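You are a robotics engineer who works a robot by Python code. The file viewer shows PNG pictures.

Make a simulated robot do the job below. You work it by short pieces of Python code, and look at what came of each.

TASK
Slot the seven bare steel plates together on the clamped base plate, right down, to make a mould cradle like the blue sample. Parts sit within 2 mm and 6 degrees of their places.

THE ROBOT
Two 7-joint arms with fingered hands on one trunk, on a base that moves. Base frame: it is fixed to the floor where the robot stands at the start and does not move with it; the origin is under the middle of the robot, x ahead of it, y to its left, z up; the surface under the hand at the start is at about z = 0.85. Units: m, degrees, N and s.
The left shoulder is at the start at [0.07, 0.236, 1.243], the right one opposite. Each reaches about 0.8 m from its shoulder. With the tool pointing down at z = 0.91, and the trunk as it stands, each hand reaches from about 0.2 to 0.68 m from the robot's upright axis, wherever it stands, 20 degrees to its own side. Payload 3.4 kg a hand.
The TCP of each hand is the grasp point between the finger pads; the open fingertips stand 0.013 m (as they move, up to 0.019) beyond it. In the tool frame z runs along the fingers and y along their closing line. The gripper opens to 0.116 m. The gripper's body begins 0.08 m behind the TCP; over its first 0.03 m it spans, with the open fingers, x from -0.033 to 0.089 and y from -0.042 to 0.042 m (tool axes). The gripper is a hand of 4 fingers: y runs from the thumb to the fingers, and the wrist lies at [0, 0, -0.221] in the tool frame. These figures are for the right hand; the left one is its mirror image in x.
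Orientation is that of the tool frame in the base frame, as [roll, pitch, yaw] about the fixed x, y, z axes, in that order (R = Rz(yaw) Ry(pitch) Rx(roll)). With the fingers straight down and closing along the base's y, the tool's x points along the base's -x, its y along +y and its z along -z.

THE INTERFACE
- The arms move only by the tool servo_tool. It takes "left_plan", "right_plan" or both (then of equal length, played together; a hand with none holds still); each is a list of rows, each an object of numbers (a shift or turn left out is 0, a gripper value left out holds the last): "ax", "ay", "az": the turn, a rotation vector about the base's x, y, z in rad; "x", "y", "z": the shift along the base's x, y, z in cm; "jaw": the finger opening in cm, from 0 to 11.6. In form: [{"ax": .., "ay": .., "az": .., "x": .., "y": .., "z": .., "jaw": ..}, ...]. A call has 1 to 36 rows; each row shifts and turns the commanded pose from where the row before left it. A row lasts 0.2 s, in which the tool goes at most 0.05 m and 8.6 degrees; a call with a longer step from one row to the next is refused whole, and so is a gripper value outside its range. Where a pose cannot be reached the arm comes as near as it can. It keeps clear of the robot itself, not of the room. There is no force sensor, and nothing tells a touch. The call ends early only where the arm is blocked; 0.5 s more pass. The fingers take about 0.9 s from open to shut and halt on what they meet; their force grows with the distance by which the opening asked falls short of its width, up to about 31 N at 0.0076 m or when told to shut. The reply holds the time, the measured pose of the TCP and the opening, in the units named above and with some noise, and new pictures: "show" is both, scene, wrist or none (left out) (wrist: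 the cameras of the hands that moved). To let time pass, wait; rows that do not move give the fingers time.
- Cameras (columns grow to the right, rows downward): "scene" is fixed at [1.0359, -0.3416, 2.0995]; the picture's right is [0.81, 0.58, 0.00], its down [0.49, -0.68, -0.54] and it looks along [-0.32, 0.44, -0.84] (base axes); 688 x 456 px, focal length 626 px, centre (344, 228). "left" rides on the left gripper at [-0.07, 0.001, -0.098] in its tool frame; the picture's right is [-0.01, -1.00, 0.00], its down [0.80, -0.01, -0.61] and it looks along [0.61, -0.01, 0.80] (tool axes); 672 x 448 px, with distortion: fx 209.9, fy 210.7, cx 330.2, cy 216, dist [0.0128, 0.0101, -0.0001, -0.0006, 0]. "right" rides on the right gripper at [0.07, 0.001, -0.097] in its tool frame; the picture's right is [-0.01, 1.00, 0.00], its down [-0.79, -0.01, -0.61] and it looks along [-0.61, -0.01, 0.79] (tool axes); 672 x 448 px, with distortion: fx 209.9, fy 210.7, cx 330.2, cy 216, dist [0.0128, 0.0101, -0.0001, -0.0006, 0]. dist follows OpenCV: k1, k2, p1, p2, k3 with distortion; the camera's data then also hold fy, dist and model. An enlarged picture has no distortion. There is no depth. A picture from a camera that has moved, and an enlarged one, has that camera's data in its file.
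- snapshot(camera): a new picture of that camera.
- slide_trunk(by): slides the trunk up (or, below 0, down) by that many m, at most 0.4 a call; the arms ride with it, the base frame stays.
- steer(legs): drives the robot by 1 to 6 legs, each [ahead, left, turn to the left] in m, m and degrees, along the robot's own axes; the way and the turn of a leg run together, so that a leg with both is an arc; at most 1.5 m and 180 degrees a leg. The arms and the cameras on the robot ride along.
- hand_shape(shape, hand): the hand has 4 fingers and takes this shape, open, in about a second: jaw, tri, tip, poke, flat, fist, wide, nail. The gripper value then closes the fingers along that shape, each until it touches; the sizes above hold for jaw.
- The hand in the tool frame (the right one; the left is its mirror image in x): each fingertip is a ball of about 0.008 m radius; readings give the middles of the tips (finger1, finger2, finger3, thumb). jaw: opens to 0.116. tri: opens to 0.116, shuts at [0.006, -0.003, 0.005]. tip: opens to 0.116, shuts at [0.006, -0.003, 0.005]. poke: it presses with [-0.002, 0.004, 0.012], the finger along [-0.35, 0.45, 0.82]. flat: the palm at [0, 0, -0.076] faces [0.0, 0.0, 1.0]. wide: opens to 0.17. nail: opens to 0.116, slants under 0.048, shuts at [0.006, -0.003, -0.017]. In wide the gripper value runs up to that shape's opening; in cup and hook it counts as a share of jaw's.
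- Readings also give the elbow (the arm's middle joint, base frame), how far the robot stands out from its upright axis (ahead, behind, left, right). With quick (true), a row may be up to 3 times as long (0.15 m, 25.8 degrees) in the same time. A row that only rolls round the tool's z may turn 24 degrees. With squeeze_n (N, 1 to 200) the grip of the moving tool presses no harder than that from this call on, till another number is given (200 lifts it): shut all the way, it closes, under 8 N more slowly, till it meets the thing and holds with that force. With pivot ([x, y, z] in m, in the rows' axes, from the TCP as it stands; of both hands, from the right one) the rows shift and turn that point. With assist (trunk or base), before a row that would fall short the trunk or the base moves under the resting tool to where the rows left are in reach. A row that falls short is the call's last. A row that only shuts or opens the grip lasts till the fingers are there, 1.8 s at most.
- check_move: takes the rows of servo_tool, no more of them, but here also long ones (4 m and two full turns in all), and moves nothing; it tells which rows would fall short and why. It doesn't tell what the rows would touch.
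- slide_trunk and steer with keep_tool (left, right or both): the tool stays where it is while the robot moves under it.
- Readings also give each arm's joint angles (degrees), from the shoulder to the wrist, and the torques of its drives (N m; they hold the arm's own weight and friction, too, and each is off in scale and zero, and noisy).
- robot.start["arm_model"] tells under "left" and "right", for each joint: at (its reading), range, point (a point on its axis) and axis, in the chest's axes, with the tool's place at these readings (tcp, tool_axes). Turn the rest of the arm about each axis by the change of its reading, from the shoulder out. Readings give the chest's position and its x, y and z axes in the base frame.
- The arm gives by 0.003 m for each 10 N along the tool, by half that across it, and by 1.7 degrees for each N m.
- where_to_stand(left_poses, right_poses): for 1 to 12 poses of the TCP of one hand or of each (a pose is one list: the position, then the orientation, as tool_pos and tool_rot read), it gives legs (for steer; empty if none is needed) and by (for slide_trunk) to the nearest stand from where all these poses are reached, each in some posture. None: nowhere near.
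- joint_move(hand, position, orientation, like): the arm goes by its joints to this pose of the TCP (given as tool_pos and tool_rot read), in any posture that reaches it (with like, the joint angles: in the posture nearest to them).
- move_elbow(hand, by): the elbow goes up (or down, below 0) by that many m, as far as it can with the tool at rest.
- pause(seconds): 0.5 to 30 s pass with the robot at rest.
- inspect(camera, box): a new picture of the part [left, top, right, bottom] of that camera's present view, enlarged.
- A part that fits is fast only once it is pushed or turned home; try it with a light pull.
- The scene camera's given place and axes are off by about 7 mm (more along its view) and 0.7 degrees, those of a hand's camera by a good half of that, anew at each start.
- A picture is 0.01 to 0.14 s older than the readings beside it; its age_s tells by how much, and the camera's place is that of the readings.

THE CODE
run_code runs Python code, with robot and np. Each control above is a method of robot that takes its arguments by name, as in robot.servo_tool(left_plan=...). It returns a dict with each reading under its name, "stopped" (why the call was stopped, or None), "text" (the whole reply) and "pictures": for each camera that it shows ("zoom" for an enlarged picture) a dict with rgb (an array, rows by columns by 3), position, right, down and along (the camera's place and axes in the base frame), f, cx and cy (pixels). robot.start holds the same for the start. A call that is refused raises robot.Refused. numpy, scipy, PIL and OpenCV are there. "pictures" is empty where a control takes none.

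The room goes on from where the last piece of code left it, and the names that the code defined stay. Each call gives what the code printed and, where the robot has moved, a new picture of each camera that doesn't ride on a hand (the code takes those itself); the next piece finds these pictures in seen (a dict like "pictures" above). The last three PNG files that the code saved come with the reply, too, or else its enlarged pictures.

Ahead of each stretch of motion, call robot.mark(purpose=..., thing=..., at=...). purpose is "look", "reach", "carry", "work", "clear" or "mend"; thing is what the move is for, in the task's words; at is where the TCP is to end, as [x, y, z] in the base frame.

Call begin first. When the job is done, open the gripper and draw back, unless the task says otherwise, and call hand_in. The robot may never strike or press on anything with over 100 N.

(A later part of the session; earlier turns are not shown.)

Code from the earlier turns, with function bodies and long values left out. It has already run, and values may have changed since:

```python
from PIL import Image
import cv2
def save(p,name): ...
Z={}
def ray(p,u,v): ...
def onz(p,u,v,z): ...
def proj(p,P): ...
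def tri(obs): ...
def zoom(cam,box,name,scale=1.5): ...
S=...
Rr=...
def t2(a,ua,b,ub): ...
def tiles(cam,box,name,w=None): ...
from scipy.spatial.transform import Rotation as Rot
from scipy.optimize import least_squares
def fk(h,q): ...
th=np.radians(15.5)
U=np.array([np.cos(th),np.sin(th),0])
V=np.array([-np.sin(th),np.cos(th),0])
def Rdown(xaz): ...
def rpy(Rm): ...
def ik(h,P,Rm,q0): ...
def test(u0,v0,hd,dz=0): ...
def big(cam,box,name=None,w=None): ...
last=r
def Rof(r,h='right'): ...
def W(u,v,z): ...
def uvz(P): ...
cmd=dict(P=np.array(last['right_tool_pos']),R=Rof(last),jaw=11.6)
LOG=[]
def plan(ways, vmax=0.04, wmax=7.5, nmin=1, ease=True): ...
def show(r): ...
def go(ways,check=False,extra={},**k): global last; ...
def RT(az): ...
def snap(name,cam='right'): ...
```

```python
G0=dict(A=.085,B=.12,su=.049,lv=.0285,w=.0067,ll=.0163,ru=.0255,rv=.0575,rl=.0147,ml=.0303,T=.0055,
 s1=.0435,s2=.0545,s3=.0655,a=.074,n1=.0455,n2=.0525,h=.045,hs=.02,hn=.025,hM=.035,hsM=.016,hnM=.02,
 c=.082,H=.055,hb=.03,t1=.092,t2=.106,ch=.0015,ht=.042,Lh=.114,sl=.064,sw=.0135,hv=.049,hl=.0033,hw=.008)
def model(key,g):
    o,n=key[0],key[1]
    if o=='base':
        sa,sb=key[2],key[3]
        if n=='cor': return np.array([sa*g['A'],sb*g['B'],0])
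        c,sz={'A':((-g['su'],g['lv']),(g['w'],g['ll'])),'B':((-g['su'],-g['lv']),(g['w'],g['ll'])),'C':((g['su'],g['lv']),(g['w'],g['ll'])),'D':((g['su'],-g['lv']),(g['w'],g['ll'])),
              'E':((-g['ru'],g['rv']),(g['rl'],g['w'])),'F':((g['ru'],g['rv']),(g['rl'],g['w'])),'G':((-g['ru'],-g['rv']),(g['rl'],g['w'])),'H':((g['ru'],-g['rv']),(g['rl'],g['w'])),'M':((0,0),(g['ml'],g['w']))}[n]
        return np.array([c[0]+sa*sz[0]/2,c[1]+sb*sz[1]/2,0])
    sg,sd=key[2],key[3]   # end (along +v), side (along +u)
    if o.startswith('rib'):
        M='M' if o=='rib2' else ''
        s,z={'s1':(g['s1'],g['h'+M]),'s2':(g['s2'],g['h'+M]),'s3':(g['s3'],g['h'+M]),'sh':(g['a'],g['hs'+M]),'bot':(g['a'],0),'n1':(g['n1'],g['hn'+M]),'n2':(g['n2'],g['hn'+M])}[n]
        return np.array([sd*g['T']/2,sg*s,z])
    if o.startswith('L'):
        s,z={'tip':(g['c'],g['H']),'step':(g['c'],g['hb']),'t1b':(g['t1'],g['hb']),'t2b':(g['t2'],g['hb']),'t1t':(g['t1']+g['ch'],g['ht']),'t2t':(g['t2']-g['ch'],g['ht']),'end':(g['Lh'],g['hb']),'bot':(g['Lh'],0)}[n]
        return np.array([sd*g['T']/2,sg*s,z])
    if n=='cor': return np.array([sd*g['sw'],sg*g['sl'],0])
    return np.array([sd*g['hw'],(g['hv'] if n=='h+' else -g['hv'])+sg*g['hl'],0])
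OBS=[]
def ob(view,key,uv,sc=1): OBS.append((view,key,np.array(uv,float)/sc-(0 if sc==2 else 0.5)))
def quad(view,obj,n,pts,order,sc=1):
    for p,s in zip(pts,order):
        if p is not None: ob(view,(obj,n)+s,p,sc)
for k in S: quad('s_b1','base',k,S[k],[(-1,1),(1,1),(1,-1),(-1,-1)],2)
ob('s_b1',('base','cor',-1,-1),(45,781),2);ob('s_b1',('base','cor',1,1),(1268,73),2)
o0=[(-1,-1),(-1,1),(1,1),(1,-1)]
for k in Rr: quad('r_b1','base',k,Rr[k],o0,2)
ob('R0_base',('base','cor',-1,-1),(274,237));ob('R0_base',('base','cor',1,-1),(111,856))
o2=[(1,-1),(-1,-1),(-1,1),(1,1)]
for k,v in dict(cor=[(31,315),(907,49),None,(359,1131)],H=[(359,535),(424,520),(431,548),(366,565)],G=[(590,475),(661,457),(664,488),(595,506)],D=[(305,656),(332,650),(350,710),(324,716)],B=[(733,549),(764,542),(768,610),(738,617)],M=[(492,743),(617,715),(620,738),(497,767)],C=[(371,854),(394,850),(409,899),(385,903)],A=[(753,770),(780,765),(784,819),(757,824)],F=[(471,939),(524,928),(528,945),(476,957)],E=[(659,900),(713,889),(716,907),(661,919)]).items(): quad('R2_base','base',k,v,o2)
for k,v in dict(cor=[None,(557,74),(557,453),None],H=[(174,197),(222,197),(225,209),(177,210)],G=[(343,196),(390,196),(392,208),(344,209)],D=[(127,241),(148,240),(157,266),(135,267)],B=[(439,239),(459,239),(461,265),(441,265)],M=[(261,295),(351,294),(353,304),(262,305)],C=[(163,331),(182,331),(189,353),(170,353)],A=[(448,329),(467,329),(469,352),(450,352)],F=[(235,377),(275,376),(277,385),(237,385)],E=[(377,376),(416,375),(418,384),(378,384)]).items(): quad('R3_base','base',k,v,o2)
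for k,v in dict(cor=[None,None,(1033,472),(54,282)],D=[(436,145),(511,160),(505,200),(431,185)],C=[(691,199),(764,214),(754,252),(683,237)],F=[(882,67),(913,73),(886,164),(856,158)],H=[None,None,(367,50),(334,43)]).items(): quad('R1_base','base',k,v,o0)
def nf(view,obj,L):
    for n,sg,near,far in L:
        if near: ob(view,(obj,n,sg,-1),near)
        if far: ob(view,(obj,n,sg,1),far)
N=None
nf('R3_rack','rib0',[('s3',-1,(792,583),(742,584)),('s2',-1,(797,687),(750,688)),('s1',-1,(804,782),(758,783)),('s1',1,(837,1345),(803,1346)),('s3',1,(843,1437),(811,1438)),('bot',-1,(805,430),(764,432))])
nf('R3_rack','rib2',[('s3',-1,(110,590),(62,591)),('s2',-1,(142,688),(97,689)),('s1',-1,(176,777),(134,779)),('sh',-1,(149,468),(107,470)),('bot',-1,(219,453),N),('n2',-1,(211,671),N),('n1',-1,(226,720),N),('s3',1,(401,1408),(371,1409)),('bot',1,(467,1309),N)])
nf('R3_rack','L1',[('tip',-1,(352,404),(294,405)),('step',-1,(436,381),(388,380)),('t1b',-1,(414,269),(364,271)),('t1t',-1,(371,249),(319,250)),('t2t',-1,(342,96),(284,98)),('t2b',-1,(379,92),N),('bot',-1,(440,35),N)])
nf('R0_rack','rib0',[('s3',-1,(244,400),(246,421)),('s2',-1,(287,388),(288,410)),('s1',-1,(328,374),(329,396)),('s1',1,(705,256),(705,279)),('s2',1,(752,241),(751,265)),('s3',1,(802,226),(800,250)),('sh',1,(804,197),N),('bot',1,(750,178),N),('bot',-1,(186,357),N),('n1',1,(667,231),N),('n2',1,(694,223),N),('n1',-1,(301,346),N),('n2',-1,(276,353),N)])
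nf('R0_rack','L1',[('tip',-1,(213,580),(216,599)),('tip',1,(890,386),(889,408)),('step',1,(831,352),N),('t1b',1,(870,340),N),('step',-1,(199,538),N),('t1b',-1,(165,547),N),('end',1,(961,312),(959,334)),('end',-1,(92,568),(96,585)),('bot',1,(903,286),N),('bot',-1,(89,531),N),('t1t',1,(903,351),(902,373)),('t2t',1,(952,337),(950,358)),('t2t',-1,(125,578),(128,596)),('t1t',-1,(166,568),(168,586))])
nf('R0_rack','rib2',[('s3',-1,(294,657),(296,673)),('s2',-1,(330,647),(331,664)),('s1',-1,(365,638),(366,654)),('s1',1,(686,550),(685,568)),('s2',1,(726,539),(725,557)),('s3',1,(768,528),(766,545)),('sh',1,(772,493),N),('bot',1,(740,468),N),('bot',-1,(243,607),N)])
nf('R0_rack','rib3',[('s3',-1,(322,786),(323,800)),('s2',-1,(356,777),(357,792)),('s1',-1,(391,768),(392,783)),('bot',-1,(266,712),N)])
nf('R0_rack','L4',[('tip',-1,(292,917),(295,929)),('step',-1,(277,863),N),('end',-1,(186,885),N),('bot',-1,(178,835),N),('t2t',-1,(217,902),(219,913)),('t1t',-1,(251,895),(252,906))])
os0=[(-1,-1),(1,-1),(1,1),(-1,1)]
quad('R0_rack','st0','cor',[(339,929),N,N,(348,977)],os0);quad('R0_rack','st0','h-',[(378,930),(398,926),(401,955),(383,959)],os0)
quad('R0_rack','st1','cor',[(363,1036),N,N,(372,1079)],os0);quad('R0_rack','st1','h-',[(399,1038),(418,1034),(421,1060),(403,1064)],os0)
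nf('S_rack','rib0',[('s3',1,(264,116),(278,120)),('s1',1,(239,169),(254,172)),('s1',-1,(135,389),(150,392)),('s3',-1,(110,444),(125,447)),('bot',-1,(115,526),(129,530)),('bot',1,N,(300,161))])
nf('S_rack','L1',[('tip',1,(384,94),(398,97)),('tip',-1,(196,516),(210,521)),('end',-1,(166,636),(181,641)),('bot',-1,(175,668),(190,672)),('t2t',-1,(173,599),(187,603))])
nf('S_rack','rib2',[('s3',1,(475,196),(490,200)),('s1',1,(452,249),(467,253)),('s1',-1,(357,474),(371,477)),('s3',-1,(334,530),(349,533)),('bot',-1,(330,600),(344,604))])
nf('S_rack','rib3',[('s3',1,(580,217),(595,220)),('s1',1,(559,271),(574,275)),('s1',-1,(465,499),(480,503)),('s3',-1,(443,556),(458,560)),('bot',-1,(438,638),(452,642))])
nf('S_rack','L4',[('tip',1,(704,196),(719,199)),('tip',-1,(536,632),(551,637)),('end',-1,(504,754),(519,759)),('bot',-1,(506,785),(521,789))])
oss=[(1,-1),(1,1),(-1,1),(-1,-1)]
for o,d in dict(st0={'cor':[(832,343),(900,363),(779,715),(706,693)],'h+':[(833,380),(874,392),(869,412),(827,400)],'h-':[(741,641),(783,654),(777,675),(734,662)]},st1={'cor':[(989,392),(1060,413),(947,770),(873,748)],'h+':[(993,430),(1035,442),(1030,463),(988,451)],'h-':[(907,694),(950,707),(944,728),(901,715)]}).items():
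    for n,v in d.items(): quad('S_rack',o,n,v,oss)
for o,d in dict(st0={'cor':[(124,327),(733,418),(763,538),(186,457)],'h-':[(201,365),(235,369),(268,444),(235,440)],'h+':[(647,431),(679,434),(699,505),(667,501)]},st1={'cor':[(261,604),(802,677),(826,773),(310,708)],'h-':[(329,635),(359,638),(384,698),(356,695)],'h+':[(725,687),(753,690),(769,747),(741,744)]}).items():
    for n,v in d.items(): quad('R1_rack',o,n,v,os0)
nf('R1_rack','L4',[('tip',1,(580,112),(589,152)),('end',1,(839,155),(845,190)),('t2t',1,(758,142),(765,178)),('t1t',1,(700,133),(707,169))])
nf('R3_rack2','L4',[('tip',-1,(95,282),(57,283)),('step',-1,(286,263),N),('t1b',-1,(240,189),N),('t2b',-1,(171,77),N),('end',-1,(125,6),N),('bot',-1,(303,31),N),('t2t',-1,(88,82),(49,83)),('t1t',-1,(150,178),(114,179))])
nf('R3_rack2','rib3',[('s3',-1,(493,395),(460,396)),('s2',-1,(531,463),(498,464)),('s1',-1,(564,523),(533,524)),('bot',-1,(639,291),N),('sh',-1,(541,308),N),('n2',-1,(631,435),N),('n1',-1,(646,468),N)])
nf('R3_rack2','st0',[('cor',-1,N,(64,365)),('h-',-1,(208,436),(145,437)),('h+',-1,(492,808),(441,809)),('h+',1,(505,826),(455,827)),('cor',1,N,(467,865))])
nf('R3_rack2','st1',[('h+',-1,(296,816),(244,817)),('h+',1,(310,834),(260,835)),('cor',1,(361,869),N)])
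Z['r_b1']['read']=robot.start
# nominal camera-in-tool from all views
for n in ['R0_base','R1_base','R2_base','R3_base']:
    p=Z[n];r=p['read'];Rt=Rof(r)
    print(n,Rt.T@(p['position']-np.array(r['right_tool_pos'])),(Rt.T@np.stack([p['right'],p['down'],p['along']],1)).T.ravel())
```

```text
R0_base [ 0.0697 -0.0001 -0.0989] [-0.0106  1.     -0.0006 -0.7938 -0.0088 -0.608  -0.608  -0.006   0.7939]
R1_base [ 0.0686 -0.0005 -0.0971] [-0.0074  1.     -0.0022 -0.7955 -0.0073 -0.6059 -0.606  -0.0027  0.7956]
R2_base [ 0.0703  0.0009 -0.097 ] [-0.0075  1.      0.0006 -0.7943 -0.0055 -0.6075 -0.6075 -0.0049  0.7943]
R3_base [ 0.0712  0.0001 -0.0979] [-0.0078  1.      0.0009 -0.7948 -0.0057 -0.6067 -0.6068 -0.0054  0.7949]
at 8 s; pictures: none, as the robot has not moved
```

```python
def orth(M):
    u_,_,v_=np.linalg.svd(M);return u_@v_
def camRP(p): return orth(np.stack([p['right'],p['down'],p['along']],1).astype(float)),np.array(p['position'],float)
vs=['R0_base','R1_base','R2_base','R3_base']
CT_R=orth(np.mean([Rof(Z[n]['read']).T@camRP(Z[n])[0] for n in vs],0));CT_P=np.mean([Rof(Z[n]['read']).T@(Z[n]['position']-np.array(Z[n]['read']['right_tool_pos'])) for n in vs],0)
def rv(x): return Rot.from_rotvec(x).as_matrix()
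def corr(Rc,Pc,e): return Rc@rv(e[3:6]),Pc+Rc@e[:3]
def toolof(p):
    Rc,Pc=camRP(p);Rt=Rc@CT_R.T;return Rt,Pc-Rt@CT_P
def pinh(p,Rc,Pc,X):
    Y=(np.atleast_2d(X)-Pc)@Rc;return np.stack([p['f']*Y[:,0]/Y[:,2]+p['cx'],p['f']*Y[:,1]/Y[:,2]+p['cy']],-1)
def objT(o): # u,v,z,yaw,lean(about length),pitch
    return Rot.from_euler('z',th+o[3]).as_matrix()@Rot.from_euler('y',o[4]).as_matrix()@Rot.from_euler('x',o[5]).as_matrix(),W(*o[:3])
O0=dict(base=[.62,.157,.858,0,0,0],rib0=[.545,-.157,.862,0,0,0],L1=[.583,-.157,.862,0,0,0],rib2=[.622,-.157,.862,0,0,0],rib3=[.66,-.157,.862,0,0,0],L4=[.70,-.157,.862,0,0,0],st0=[.76,-.157,.87,0,0,0],st1=[.81,-.157,.87,0,0,0])
TIPS=[('R3_rack',(578,1045),(0.019,-0.0227,0.0041)),('R3_rack',(1076,1045),(0.019,0.0216,0.0041)),('R3_rack',(640,1357),(-0.019,-0.0227,0.0041)),('R3_rack',(1041,1355),(-0.019,0.0216,0.0041))]
def grp(v): return 'S' if v[0] in 'Ss' else ('R0' if v=='r_b1' else v.split('_')[0])
def bundle():
    gk=list(G0);ok=list(O0);gs=sorted({grp(o[0]) for o in OBS}-{'S'})
    def unpack(x):
        g=dict(zip(gk,x[:len(gk)]));i=len(gk);O={k:x[i+6*j:i+6*j+6] for j,k in enumerate(ok)};i+=6*len(ok)
        he=x[i:i+6];se=x[i+6:i+12];i+=12;E={k:x[i+6*j:i+6*j+6] for j,k in enumerate(gs)};return g,O,he,se,E
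    base={v:camRP(Z[v]) for v in {o[0] for o in OBS}};tl={v:toolof(Z[v]) for v in base if grp(v)!='S'}
    def res(x,det=False):
        g,O,he,se,E=unpack(x);C={}
        cr,cp=corr(CT_R,CT_P,he)
        for v in base:
            if grp(v)=='S': C[v]=corr(*base[v],se)
            else:
                Rt,Pt=corr(*tl[v],E[grp(v)]);C[v]=(Rt@cr,Pt+Rt@cp)
        T={k:objT(O[k]) for k in O};out=[]
        for v,key,uv in OBS:
            Ro,Po=T[key[0]];out.append(pinh(Z[v],*C[v],Ro@model(key,g)+Po)[0]-uv)
        if det: return np.array(out),C
        out=[np.ravel(out)/1.0]
        for v,uv,X in TIPS: out.append((pinh(Z[v],cr,cp,np.array(X))[0]-uv)/6)
        out+=[he/np.r_[[.003]*3,[.006]*3],se/np.r_[[.007]*3,[.012]*3]]+[E[k]/np.r_[[.0004]*3,[.0012]*3] for k in gs]
        for k in O: out.append(O[k][4:6]/(np.array([.0005,.0005]) if k in('base','st0','st1') else np.array([.03,.004])))
        out.append((x[:len(gk)]-np.array([G0[k] for k in gk]))/.02)
        return np.concatenate(out)
    x0=np.r_[[G0[k] for k in gk],np.ravel([O0[k] for k in ok]),np.zeros(12+6*len(gs))]
    s=least_squares(res,x0,x_scale=1e-3,max_nfev=30);s=least_squares(res,s.x,x_scale=1e-3,loss='soft_l1',f_scale=1.5,max_nfev=30)
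    d,C=res(s.x,True)
    return unpack(s.x),d,C,s
(g,O,he,se,E),d,C,s=bundle()
print({k:round(v*1000,2) for k,v in g.items()})
for k in O: print(k,O[k][:3],np.degrees(O[k][3:]).round(2))
print('he',he[:3]*1000,np.degrees(he[3:]));print('se',se[:3]*1000,np.degrees(se[3:]))
for k in E: print(k,E[k][:3]*1000,np.degrees(E[k][3:]))
print('rms',np.sqrt((d**2).mean()))
for i in np.argsort(-np.abs(d).max(1))[:12]: print(OBS[i][:2],d[i].round(1))
cr,cp=corr(CT_R,CT_P,he);print(cp,[ (pinh(Z[v],cr,cp,np.array(X))[0]-uv).round(1) for v,uv,X in TIPS])
```

```text
{'A': np.float64(84.89), 'B': np.float64(124.91), 'su': np.float64(50.13), 'lv': np.float64(30.1), 'w': np.float64(6.82), 'll': np.float64(16.99), 'ru': np.float64(26.07), 'rv': np.float64(60.14), 'rl': np.float64(14.96), 'ml': np.float64(30.97), 'T': np.float64(5.45), 's1': np.float64(44.7), 's2': np.float64(55.3), 's3': np.float64(65.95), 'a': np.float64(75.95), 'n1': np.float64(46.87), 'n2': np.float64(53.18), 'h': np.float64(49.88), 'hs': np.float64(29.69), 'hn': np.float64(21.88), 'hM': np.float64(40.2), 'hsM': np.float64(20.82), 'hnM': np.float64(22.08), 'c': np.float64(83.85), 'H': np.float64(60.0), 'hb': np.float64(29.65), 't1': np.float64(94.02), 't2': np.float64(108.04), 'ch': np.float64(1.47), 'ht': np.float64(42.7), 'Lh': np.float64(115.75), 'sl': np.float64(67.8), 'sw': np.float64(12.82), 'hv': np.float64(50.22), 'hl': np.float64(3.65), 'hw': np.float64(7.52)}
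base [0.6224 0.1886 0.8568] [-0.07  0.01 -0.01]
rib0 [ 0.5482 -0.143   0.8665] [ 1.32  0.21 -0.05]
L1 [ 0.5882 -0.142   0.867 ] [1.42 0.06 0.08]
rib2 [ 0.6284 -0.141   0.8659] [1.39 0.15 0.04]
rib3 [ 0.6682 -0.1401  0.8661] [ 1.38  0.39 -0.11]
L4 [ 0.7087 -0.1393  0.8662] [ 1.34  0.01 -0.19]
st0 [ 0.7722 -0.1371  0.875 ] [ 1.4   0.   -0.01]
st1 [ 0.8311 -0.1349  0.8748] [ 1.4 -0.   0. ]
he [ 3.0999 -1.2365 -0.9443] [-0.4632  0.1957 -0.0191]
se [-3.284   0.8671 -8.1186] [ 0.8806  0.5486 -0.6676]
R0 [-0.2888 -0.047   0.3702] [ 0.0136 -0.004  -0.0586]
R1 [ 0.0583  0.2302 -0.7411] [-0.0133 -0.0126 -0.0419]
R2 [ 0.4558 -0.412  -0.0447] [0.034  0.0697 0.114 ]
R3 [-0.4591  0.4886  0.226 ] [-0.0394 -0.0613  0.0086]
rms 0.8010723037364589
('R3_rack2', ('st0', 'h-', -1, -1)) [ 5.3 -1.6]
('R3_rack', ('L1', 'step', -1, 1)) [0.8 5.1]
('R0_rack', ('L1', 'bot', 1, -1)) [-3.8  0.1]
('R3_rack2', ('L4', 't2t', -1, -1)) [-2.8 -0.5]
('S_rack', ('rib0', 's1', 1, -1)) [ 1.  -2.8]
('R3_rack', ('rib2', 's2', -1, 1)) [2.4 0.1]
('R0_rack', ('L1', 't2t', -1, 1)) [ 2.4 -0.5]
('R3_rack', ('L1', 't1t', -1, -1)) [ 2.3 -0.9]
('R3_rack', ('L1', 'step', -1, -1)) [0.6 2.3]
('R0_rack', ('L1', 'step', 1, -1)) [-2.3 -0.3]
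('R3_rack2', ('st1', 'h+', 1, 1)) [2.3 0.8]
('R3_rack', ('L1', 'bot', -1, -1)) [-1.5 -2.2]
[ 0.0715  0.0032 -0.0977] [array([ 0.6, -3.5]), array([ 0.1, -6.9]), array([-9.4,  3.8]), array([1.8, 3.2])]
at 8 s; pictures: none, as the robot has not moved
```

```python
def toolray(p,u,v):
    d=cr@np.array([(u-p['cx'])/p['f'],(v-p['cy'])/p['f'],1]);return cp,d
def onx(p,u,v,x):
    o,d=toolray(p,u,v);return o+d*(x-o[0])/d[0]
p=Z['R3_rack']
for uv in [(578,1045),(430,1140),(1076,1045),(1222,1135)]: print(onx(p,*uv,0.019))
for uv in [(640,1357),(520,1465),(1041,1355),(1157,1462)]: print(onx(p,*uv,-0.019))
for uv in [(190,228),(455,222),(185,355),(445,355)]:
    o,d=ray(Z['right3'],*uv);Rt,Pt=toolof(Z['right3']);d=Rt.T@d;print(cp+d*(0.019-cp[0])/d[0])
# top curve of L1
Ro,Po=objT(O['L1']);Rc,Pc=C['R0_rack'];p=Z['R0_rack']
for uv in [(213,580),(300,545),(400,513),(500,483),(560,466),(630,447),(750,416),(890,386)]:
    d=Ro.T@Rc@np.array([(uv[0]-p['cx'])/p['f'],(uv[1]-p['cy'])/p['f'],1]);o=Ro.T@(Pc-Po);print(o+d*(-g['T']/2-o[0])/d[0])
zoom('scene',[190,230,310,370],'s_h',2);
```

```text
[ 0.019  -0.0226  0.0034]
[ 0.019  -0.0315 -0.0124]
[0.019  0.0214 0.0028]
[ 0.019   0.0309 -0.0124]
[-0.019  -0.0218  0.0047]
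[-0.019  -0.0313 -0.0111]
[-0.019   0.0215  0.0046]
[-0.019   0.0311 -0.0113]
[ 0.019  -0.0509 -0.036 ]
[ 0.019   0.0518 -0.0334]
[ 0.019  -0.0291 -0.0788]
[ 0.019   0.0279 -0.0791]
[-0.0027 -0.0834  0.0602]
[-0.0027 -0.0591  0.0542]
[-0.0027 -0.0322  0.0523]
[-0.0027 -0.0063  0.0517]
[-0.0027  0.0088  0.0519]
[-0.0027  0.0259  0.0526]
[-0.0027  0.0539  0.0547]
[-0.0027  0.0835  0.0604]
at 8 s; pictures: s_h.png
```

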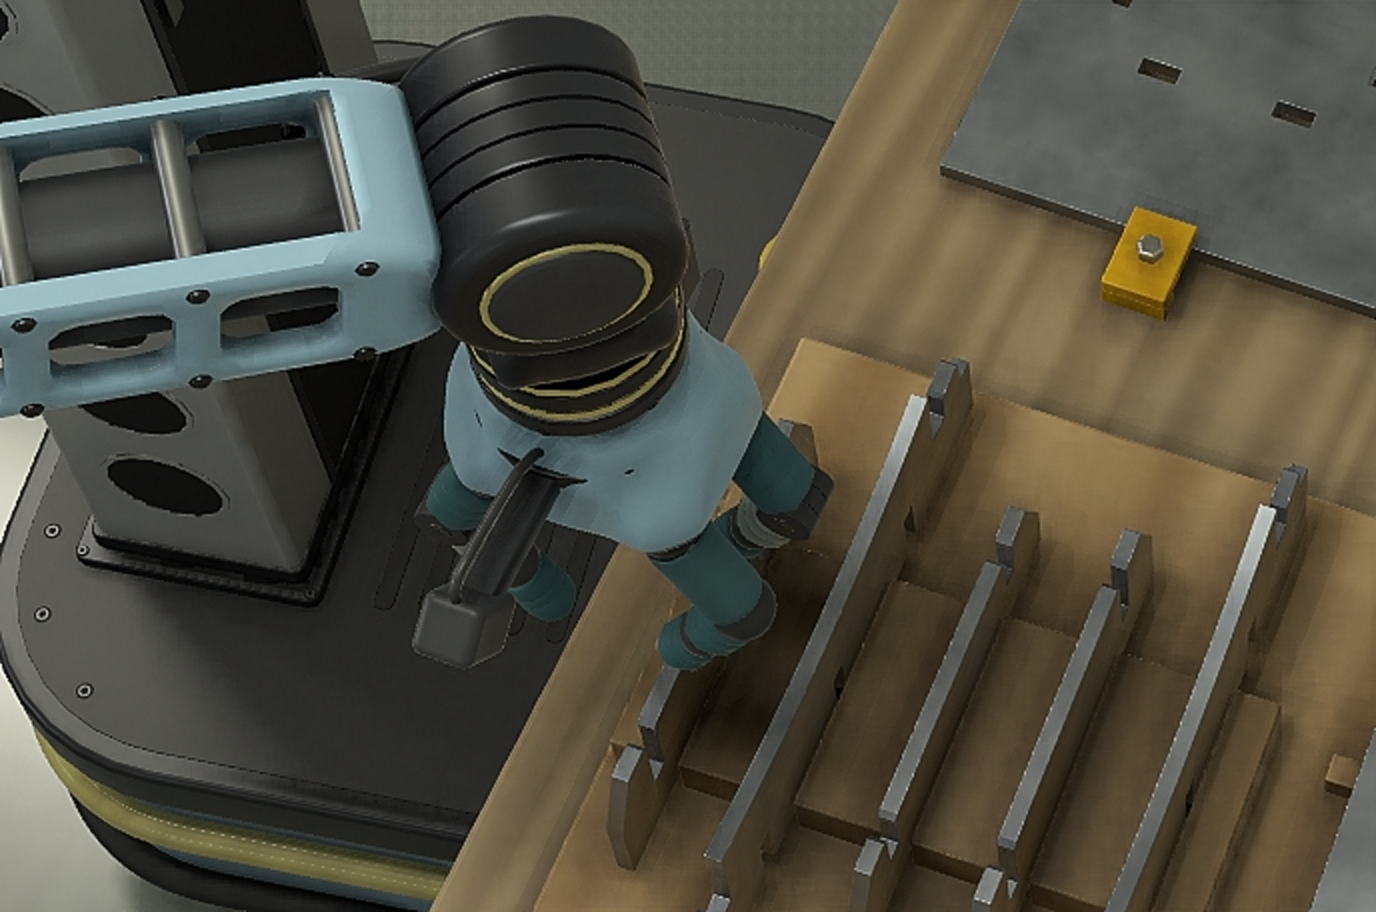

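```python
from scipy import ndimage as ndi
T_=0.0055
def mirror(h): return [(s,z) for s,z in h]+[(-s,z) for s,z in h[::-1]]
TAB=0.007
def ribprof(M):
    h=g['hM'] if M else g['h'];hs=g['hsM'] if M else g['hs'];hn=.022
    half=[(g['s1'],h),(g['n1'],h-.002),(g['n1'],hn),(g['n2'],hn),(g['n2'],h-.002),(g['s2'],h),(g['s3'],h),(g['a'],hs),(g['a'],0)]
    half+=[(.015,0),(.015,-TAB+.0015),(.0135,-TAB)] if M else [(.033,0),(.033,-TAB+.0015),(.0315,-TAB),(.0205,-TAB),(.019,-TAB+.0015),(.019,0)]
    return mirror(half)
def longprof():
    half=[(s,.0516+.0084*(s/.08385)**2) for s in np.linspace(.006,g['c'],8)]
    half+=[(g['c'],g['hb']),(g['t1'],g['hb']),(g['t1'],g['ht']-.0015),(g['t1']+.0015,g['ht']),(g['t2']-.0015,g['ht']),(g['t2'],g['ht']-.0015),(g['t2'],g['hb']),(g['Lh'],g['hb']),(g['Lh'],0),(.0653,0),(.0632,.002),(.0632,.0225),(.0568,.0225),(.0568,.002),(.0547,0),(.038,0),(.038,-TAB+.0015),(.0365,-TAB),(.0235,-TAB),(.022,-TAB+.0015),(.022,0),(.0053,0),(.0032,.002),(.0032,.0225)]
    return mirror(half)
def rect(cx,cy,a,b): return [(cx-a,cy-b),(cx+a,cy-b),(cx+a,cy+b),(cx-a,cy+b)]
class Solid:
    # polygon(s) in plane axes ax=(i,j), extruded along k from lo to hi
    def __init__(s,outer,holes,ax,k,lo,hi,use):
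        s.outer,s.holes,s.ax,s.k,s.lo,s.hi=outer,holes,ax,k,lo,hi
        s.res=1e-4;s.org=np.min(outer,0)-.003;sz=((np.max(outer,0)+.003-s.org)/s.res).astype(int)
        m=np.zeros((sz[1],sz[0]),np.uint8);f=lambda P:np.round((np.array(P)-s.org)/s.res).astype(np.int32)
        cv2.fillPoly(m,[f(outer)],1)
        for h in holes: cv2.fillPoly(m,[f(h)],0)
        s.sdf=(ndi.distance_transform_edt(m==0)-ndi.distance_transform_edt(m))*s.res
        s.edges=[]
        def p3(p,t): X=np.zeros(3);X[ax[0]],X[ax[1]],X[k]=p[0],p[1],t;return X
        for P in [outer]+holes:
            for i in range(len(P)):
                a,b=P[i],P[(i+1)%len(P)];c=P[i-1]
                for t in (lo,hi): s.edges.append((p3(a,t),p3(b,t)))
                d1=np.subtract(a,c);d2=np.subtract(b,a)
                if abs(d1@d2)/np.linalg.norm(d1)/np.linalg.norm(d2)<.95: s.edges.append((p3(a,lo),p3(a,hi)))
        s.use=[e for e in s.edges if use(*e)]
    def hit(s,o,X,mg):
        d=X-o;dk=np.where(np.abs(d[:,s.k])<1e-9,1e-9,d[:,s.k])
        t0=(s.lo-mg-o[s.k])/dk;t1=(s.hi+mg-o[s.k])/dk;a=np.clip(np.minimum(t0,t1),0,1);b=np.clip(np.maximum(t0,t1),0,1)
        t=a[:,None]+(b-a)[:,None]*np.linspace(0,1,120);Q=o+d[:,None,:]*t[...,None]
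        ij=((Q[...,list(s.ax)]-s.org)/s.res);v=ndi.map_coordinates(s.sdf,[ij[...,1],ij[...,0]],order=0,cval=1)
        return (v<mg).any(1)&(b>a)
def mksolids():
    global SOL
    up=lambda a,b:min(a[2],b[2])>=-1e-6
    SOL=dict(rib=Solid(ribprof(0),[],(1,2),0,-T_/2,T_/2,up),ribM=Solid(ribprof(1),[],(1,2),0,-T_/2,T_/2,up),L=Solid(longprof(),[],(1,2),0,-T_/2,T_/2,up),
     st=Solid(rect(0,0,g['sw'],g['sl']),[rect(0,k*g['hv'],g['hw'],g['hl']) for k in(-1,1)],(0,1),2,-T_,0,lambda a,b:a[2]==0 and b[2]==0),
     base=Solid(rect(0,0,g['A'],g['B']),[rect(i*g['su'],j*g['lv'],g['w']/2,g['ll']/2) for i in(-1,1) for j in(-1,1)]+[rect(i*g['ru'],j*g['rv'],g['rl']/2,g['w']/2) for i in(-1,1) for j in(-1,1)]+[rect(0,0,g['ml']/2,g['w']/2)],(0,1),2,-.008,0,lambda a,b:a[2]==0 and b[2]==0))
mksolids()
KIND=dict(base='base',rib0='rib',rib3='rib',rib2='ribM',L1='L',L4='L',st0='st',st1='st')
POSE={k:objT(O[k]) for k in O}
def campose(p):
    if p['cam']=='scene': return corr(*camRP(p),se)
    Rt,Pt=toolof(p);return Rt@cr,Pt+Rt@cp
def fingerhit(p,Rc,Pc,X):
    r=p.get('read')
    if r is None: return np.zeros(len(X),bool)
    if p['cam']=='right': Rt=Rc@cr.T;Pt=Pc-Rt@cp
    else: Rt=Rof(r);Pt=np.array(r['right_tool_pos'])
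    o=Rt.T@(Pc-Pt);Y=(X-Pt)@Rt;d=Y-o;Ln=np.linalg.norm(d,axis=1);d=d/Ln[:,None];sp=[]
    for t in r['right_fingertips']:
        sg=np.sign(t[1]);y=abs(t[1]);x=np.sign(t[0])*.019;k=(y-.022)/.044
        J=np.array([[x,sg*y,.004,.009],[x,sg*(y+.0095-.008*k),-.012,.0105],[x,sg*(y+.029-.026*k),-.035,.014],[x,sg*.029,-.079,.015]])
        for i in range(3): sp+=list(np.linspace(J[i],J[i+1],8))
    for x in(-.019,.019):
        for y in np.linspace(-.03,.03,7): sp.append([x,y,-.091,.017])
    if p['cam']!='right':
        for z in np.linspace(-.11,-.25,8): sp.append([0,0,z,.05])
        for x in np.linspace(.03,.075,5): sp.append([x,0,-.11,.02])
    sp=np.array(sp);c=sp[:,:3]-o;t=np.clip(d@c.T,0,Ln[:,None]);dist=np.linalg.norm(d[:,None,:]*t[...,None]-c[None],axis=2)
    return (dist<sp[:,3]).any(1)
def samples(p,Rc,Pc,name,poses,step=14,alle=False):
    so=SOL[KIND[name]];Ro,Po=poses[name];X=[];D=[]
    for a,b in (so.edges if alle else so.use):
        if min(((Ro@a+Po-Pc)@Rc)[2],((Ro@b+Po-Pc)@Rc)[2])<.01: continue
        q=pinh(p,Rc,Pc,np.array([Ro@a+Po,Ro@b+Po]));Lp=np.linalg.norm(q[1]-q[0])
        if Lp<9 and not alle: continue
        n=int(min(400,max(1,Lp//step)))
        for t in (np.arange(n)+.5)/n: X.append(a+(b-a)*t);D.append((b-a)/np.linalg.norm(b-a))
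    X=np.array(X);D=np.array(D);Xw=X@Ro.T+Po;q=pinh(p,Rc,Pc,Xw);H,Wd=p['rgb'].shape[:2]
    ok=(q[:,0]>14)&(q[:,0]<Wd-14)&(q[:,1]>14)&(q[:,1]<H-14);X,D,Xw=X[ok],D[ok],Xw[ok]
    if len(X)==0: return X,D
    ok=~fingerhit(p,Rc,Pc,Xw)
    for k,(R2,P2) in poses.items():
        if k=='base' and name!='base': mg=-.0002
        else: mg=-.00015 if k==name else .0004
        ok&=~SOL[KIND[k]].hit(R2.T@(Pc-P2),(Xw-P2)@R2,mg)
    if name=='base': ok&=~((np.abs(X[:,0])<.016)&(np.abs(X[:,1])>.11))
    return X[ok],D[ok]
def findedges(p,q,tn,rng):
    if 'flt' not in p: p['flt']=ndi.gaussian_filter(p['rgb'].astype(np.float32),(.9,.9,0))
    nr=np.stack([-tn[:,1],tn[:,0]],1);ks=np.arange(-rng-1,rng+1.01,.5);al=np.arange(-4,4.1,2)
    Q=q[:,None,None,:]+nr[:,None,None,:]*ks[None,:,None,None]+tn[:,None,None,:]*al[None,None,:,None]
    I=np.stack([ndi.map_coordinates(p['flt'][...,c],[Q[...,1],Q[...,0]],order=1,mode='nearest').mean(2) for c in range(3)],-1)
    Gd=np.linalg.norm(I[:,4:]-I[:,:-4],axis=2);kk=ks[2:-2]
    sc_=Gd*np.exp(-.5*(kk/(rng*.8))**2);j=np.clip(sc_.argmax(1),1,len(kk)-2);i=np.arange(len(q))
    a,b,c=Gd[i,j-1],Gd[i,j],Gd[i,j+1];off=np.clip(.5*(a-c)/np.minimum(a-2*b+c,-1e-6),-1,1)*.5
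    return q+nr*(kk[j]+off)[:,None],nr,(b>7)&(I.sum(2).min(1)>6)
def dpose(RP,e): return rv(e[3:])@RP[0],RP[1]+e[:3]
def fit(pics,free,poses,fixed=(),freecam=(),rngs=(16,8,4,3),sig=None,cams=None,camsig=(.001,.003),verbose=True):
    poses=dict(poses);cams=list(cams) if cams else [campose(p) for p in pics];P0=dict(poses);c0=list(cams);sig=sig or {}
    x=np.zeros(6*(len(free)+len(freecam)))
    def cur(x):
        ps=dict(P0);cs=list(c0)
        for j,k in enumerate(free): ps[k]=dpose(P0[k],x[6*j:6*j+6])
        for j,k in enumerate(freecam): cs[k]=dpose(c0[k],x[6*(j+len(free)):6*(j+len(free))+6])
        return ps,cs
    pri=np.concatenate([np.repeat(sig.get(k,(.003,.03)),3) for k in free]+[np.repeat(camsig,3) for k in freecam])
    for rng in rngs:
        poses,cams=cur(x);M=[]
        for ip,p in enumerate(pics):
            for k in list(free)+list(fixed):
                X,D=samples(p,*cams[ip],k,poses)
                if len(X)==0: continue
                Ro,Po=poses[k];q=pinh(p,*cams[ip],X@Ro.T+Po);tn=pinh(p,*cams[ip],(X+D*1e-4)@Ro.T+Po)-q;tn/=np.linalg.norm(tn,axis=1)[:,None]
                m,nr,ok=findedges(p,q,tn,rng if p['cam']!='scene' else max(2.5,rng*.5))
                if ok.any(): M.append((ip,k,X[ok],m[ok],nr[ok]))
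        def res(x):
            ps,cs=cur(x);return np.concatenate([((pinh(pics[ip],*cs[ip],X@ps[k][0].T+ps[k][1])-m)*nr).sum(1) for ip,k,X,m,nr in M]+[x/pri])
        s=least_squares(res,x,x_scale=1e-3,loss='cauchy',f_scale=max(1,rng/5));x=s.x
    poses,cams=cur(x);i=0
    if verbose:
        for ip,k,X,m,nr in M:
            r_=s.fun[i:i+len(X)];i+=len(X);print(' pic',ip,k,'n',len(X),'med',np.median(np.abs(r_)).round(2),'inl',(np.abs(r_)<1.5).mean().round(2))
        sd=np.sqrt(np.diag(np.linalg.inv(s.jac.T@s.jac)))
        for j,k in enumerate(list(free)+list(freecam)): print(' ',k,'d mm',(uvz(x[6*j:6*j+3])*1000).round(2),'deg',np.degrees(uvz(x[6*j+3:6*j+6])).round(2),'sd',(sd[6*j:6*j+3]*1000).round(2),np.degrees(sd[6*j+3:6*j+6]).round(2))
    return poses,cams
def overlay(p,cam,poses,names,fn,scale=1):
    im=p['rgb'].copy()
    if scale!=1: im=cv2.resize(im,None,fx=scale,fy=scale,interpolation=cv2.INTER_CUBIC)
    for k in names:
        X,D=samples(p,*cam,k,poses,step=7,alle=True)
        if len(X)==0: continue
        for q in (pinh(p,*cam,X@poses[k][0].T+poses[k][1])+.5)*scale-.5: cv2.circle(im,(int(round(q[0]*16)),int(round(q[1]*16))),16,(255,0,0) if k!='base' else (0,255,0),-1,cv2.LINE_AA,4)
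    Image.fromarray(im).save(fn+'.png')
def ppose(RP):
    e=Rot.from_matrix(Rot.from_euler('z',-th).as_matrix()@RP[0]).as_euler('xyz',degrees=True);return (uvz(RP[1])*1000).round(2),e.round(2)
ps,cs=fit([Z['R3_rack'],Z['R0_rack']],['rib0','L1','rib2'],POSE,cams=[C['R3_rack'],C['R0_rack']],rngs=(6,3))
overlay(Z['R0_rack'],cs[1],ps,['rib0','L1','rib2','rib3','L4'],'ov')
ps,cs=fit([Z['R2_base']],['base'],POSE,cams=[C['R2_base']],rngs=(6,3))
Rc,Pc=C['R3_rack'];Rt=Rc@cr.T;Pt=Pc-Rt@cp;print(uvz(Pt),uvz(cmd['P']),np.degrees(uvz(Rot.from_matrix(Rt@cmd['R'].T).as_rotvec())))
```

```text
pic 0 rib0 n 226 med 0.56 inl 0.7
 pic 0 L1 n 249 med 0.6 inl 0.73
 pic 0 rib2 n 148 med 0.7 inl 0.72
 pic 1 rib0 n 146 med 0.59 inl 0.9
 pic 1 L1 n 196 med 0.75 inl 0.79
 pic 1 rib2 n 115 med 0.42 inl 0.98
  rib0 d mm [-0.05 -0.15  0.45] deg [-0.04 -0.07  0.05] sd [0.03 0.07 0.11] [0.07 0.04 0.02]
  L1 d mm [ 0.03 -0.13 -0.32] deg [-0.17 -0.18 -0.  ] sd [0.04 0.04 0.14] [0.05 0.04 0.02]
  rib2 d mm [-0.19 -0.21  0.92] deg [-0.08 -0.53 -0.08] sd [0.07 0.07 0.19] [0.07 0.07 0.04]
 pic 0 base n 303 med 0.16 inl 1.0
  base d mm [ 0.04 -0.43  0.8 ] deg [-0.07 -0.04  0.01] sd [0.03 0.03 0.06] [0.03 0.07 0.02]
[ 0.5422 -0.1626  0.9745] [ 0.543 -0.16   0.975] [0.2401 0.0707 0.0188]
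at 8 s; pictures: ov.png
```

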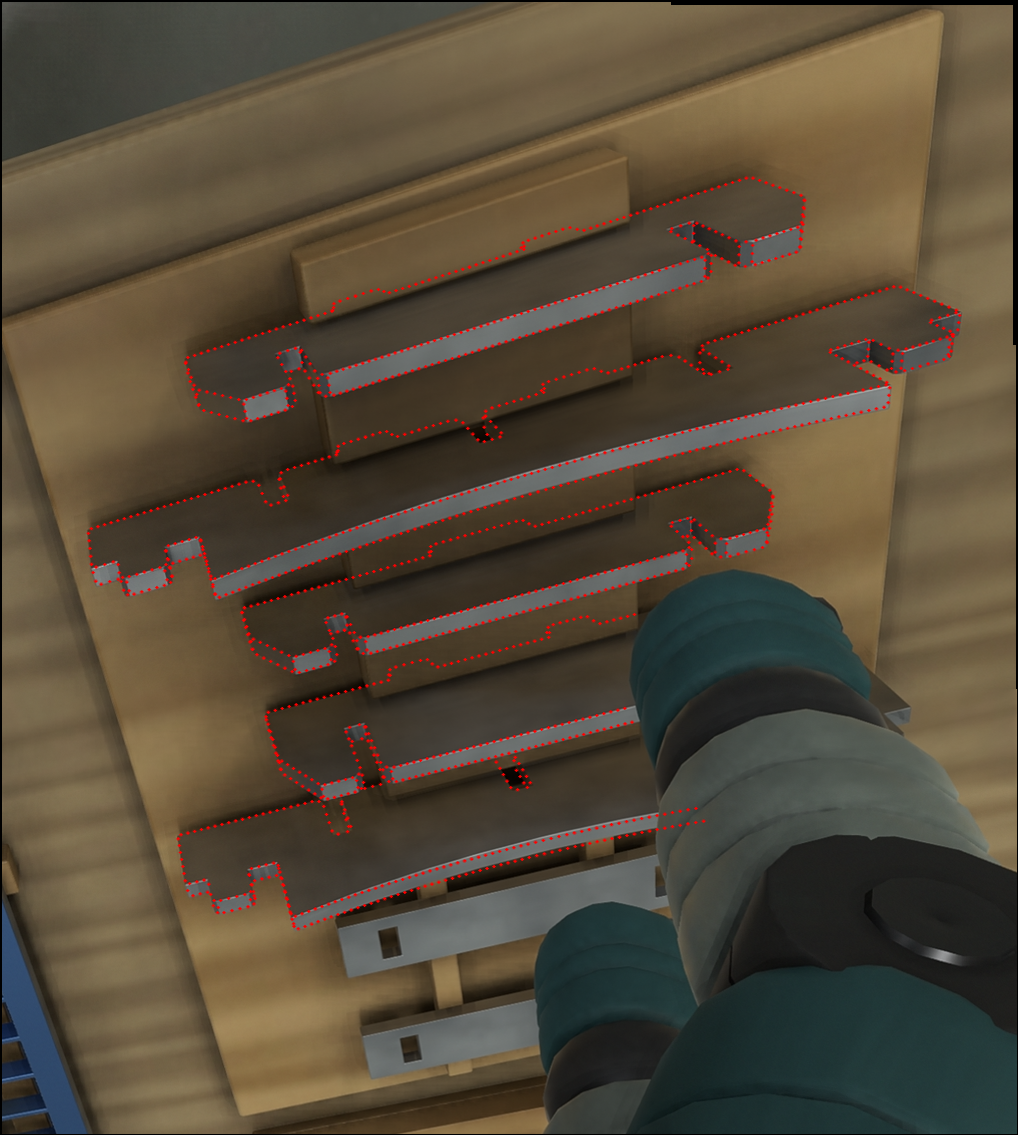

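```python
OFF=dict(P=W(-0.0005,-0.0015,0),R=rv(np.radians(W(0.15,0.1,0.1))))   # actual minus commanded
def C_(P,Rm,jaw=None,*a): return (np.array(P)-OFF['P'],OFF['R'].T@Rm,jaw)+a
Rg=RT(271.35)
robot.mark(purpose='reach',thing='first outer rib plate',at=[float(x) for x in W(0.5478,-0.143,0.908)])
go([C_(W(0.5478,-0.143,0.937),Rg,1.4,0.02),C_(W(0.5478,-0.143,0.908),Rg,None,0.012)])
def look(name,box=(255,0,400,300),w=None):
    p=big('right',list(box),name,w);p['read']=last;return p
p=look('G0')
ps,cs=fit([p],['rib0'],POSE,rngs=(20,10,4,3))
def intool(cam,RP):
    Rt=cam[0]@cr.T;Pt=cam[1]-Rt@cp;return Rt.T@RP[0],Rt.T@(RP[1]-Pt)
def showtool(cam,RP):
    Rr_,Pr=intool(cam,RP);Rn=np.array([[0,-1,0],[-1,0,0],[0,0,-1.]])
    print('in tool: pos mm',(Pr*1000).round(2),'rot dev deg (tool axes)',Rot.from_matrix(Rr_@Rn.T).as_rotvec(degrees=True).round(2))
showtool(cs[0],ps['rib0']);overlay(p,cs[0],ps,['rib0'],'ov')
```

```text
t 10.3 stopped None uvz [ 0.5477 -0.1435  0.9092] err mm [-0.6 -2.   1.2] rot err [ 0.24  0.4  -0.05] w 0.0136
  q [70.7, 100.3, -97.2, 133.8, -106.1, 69.0, 44.3] tau [4.63, 1.26, 5.23, 0.93, -0.01, -0.02, 0.09]
  tips [[0.0187, 0.0148, 0.0044], [-0.0187, 0.015, 0.0043], [-0.0186, -0.0151, 0.005], [0.0186, -0.0153, 0.0056]]
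 pic 0 rib0 n 341 med 1.09 inl 0.61
  rib0 d mm [-0.92 -3.55  5.93] deg [-2.28 -0.54 -0.17] sd [0.04 0.1  0.12] [0.08 0.04 0.01]
in tool: pos mm [ 3.48 -0.9  36.84] rot dev deg (tool axes) [ 0.56  2.44 -0.01]
at 10 s; pictures: scene, G0.png, ov.png
```

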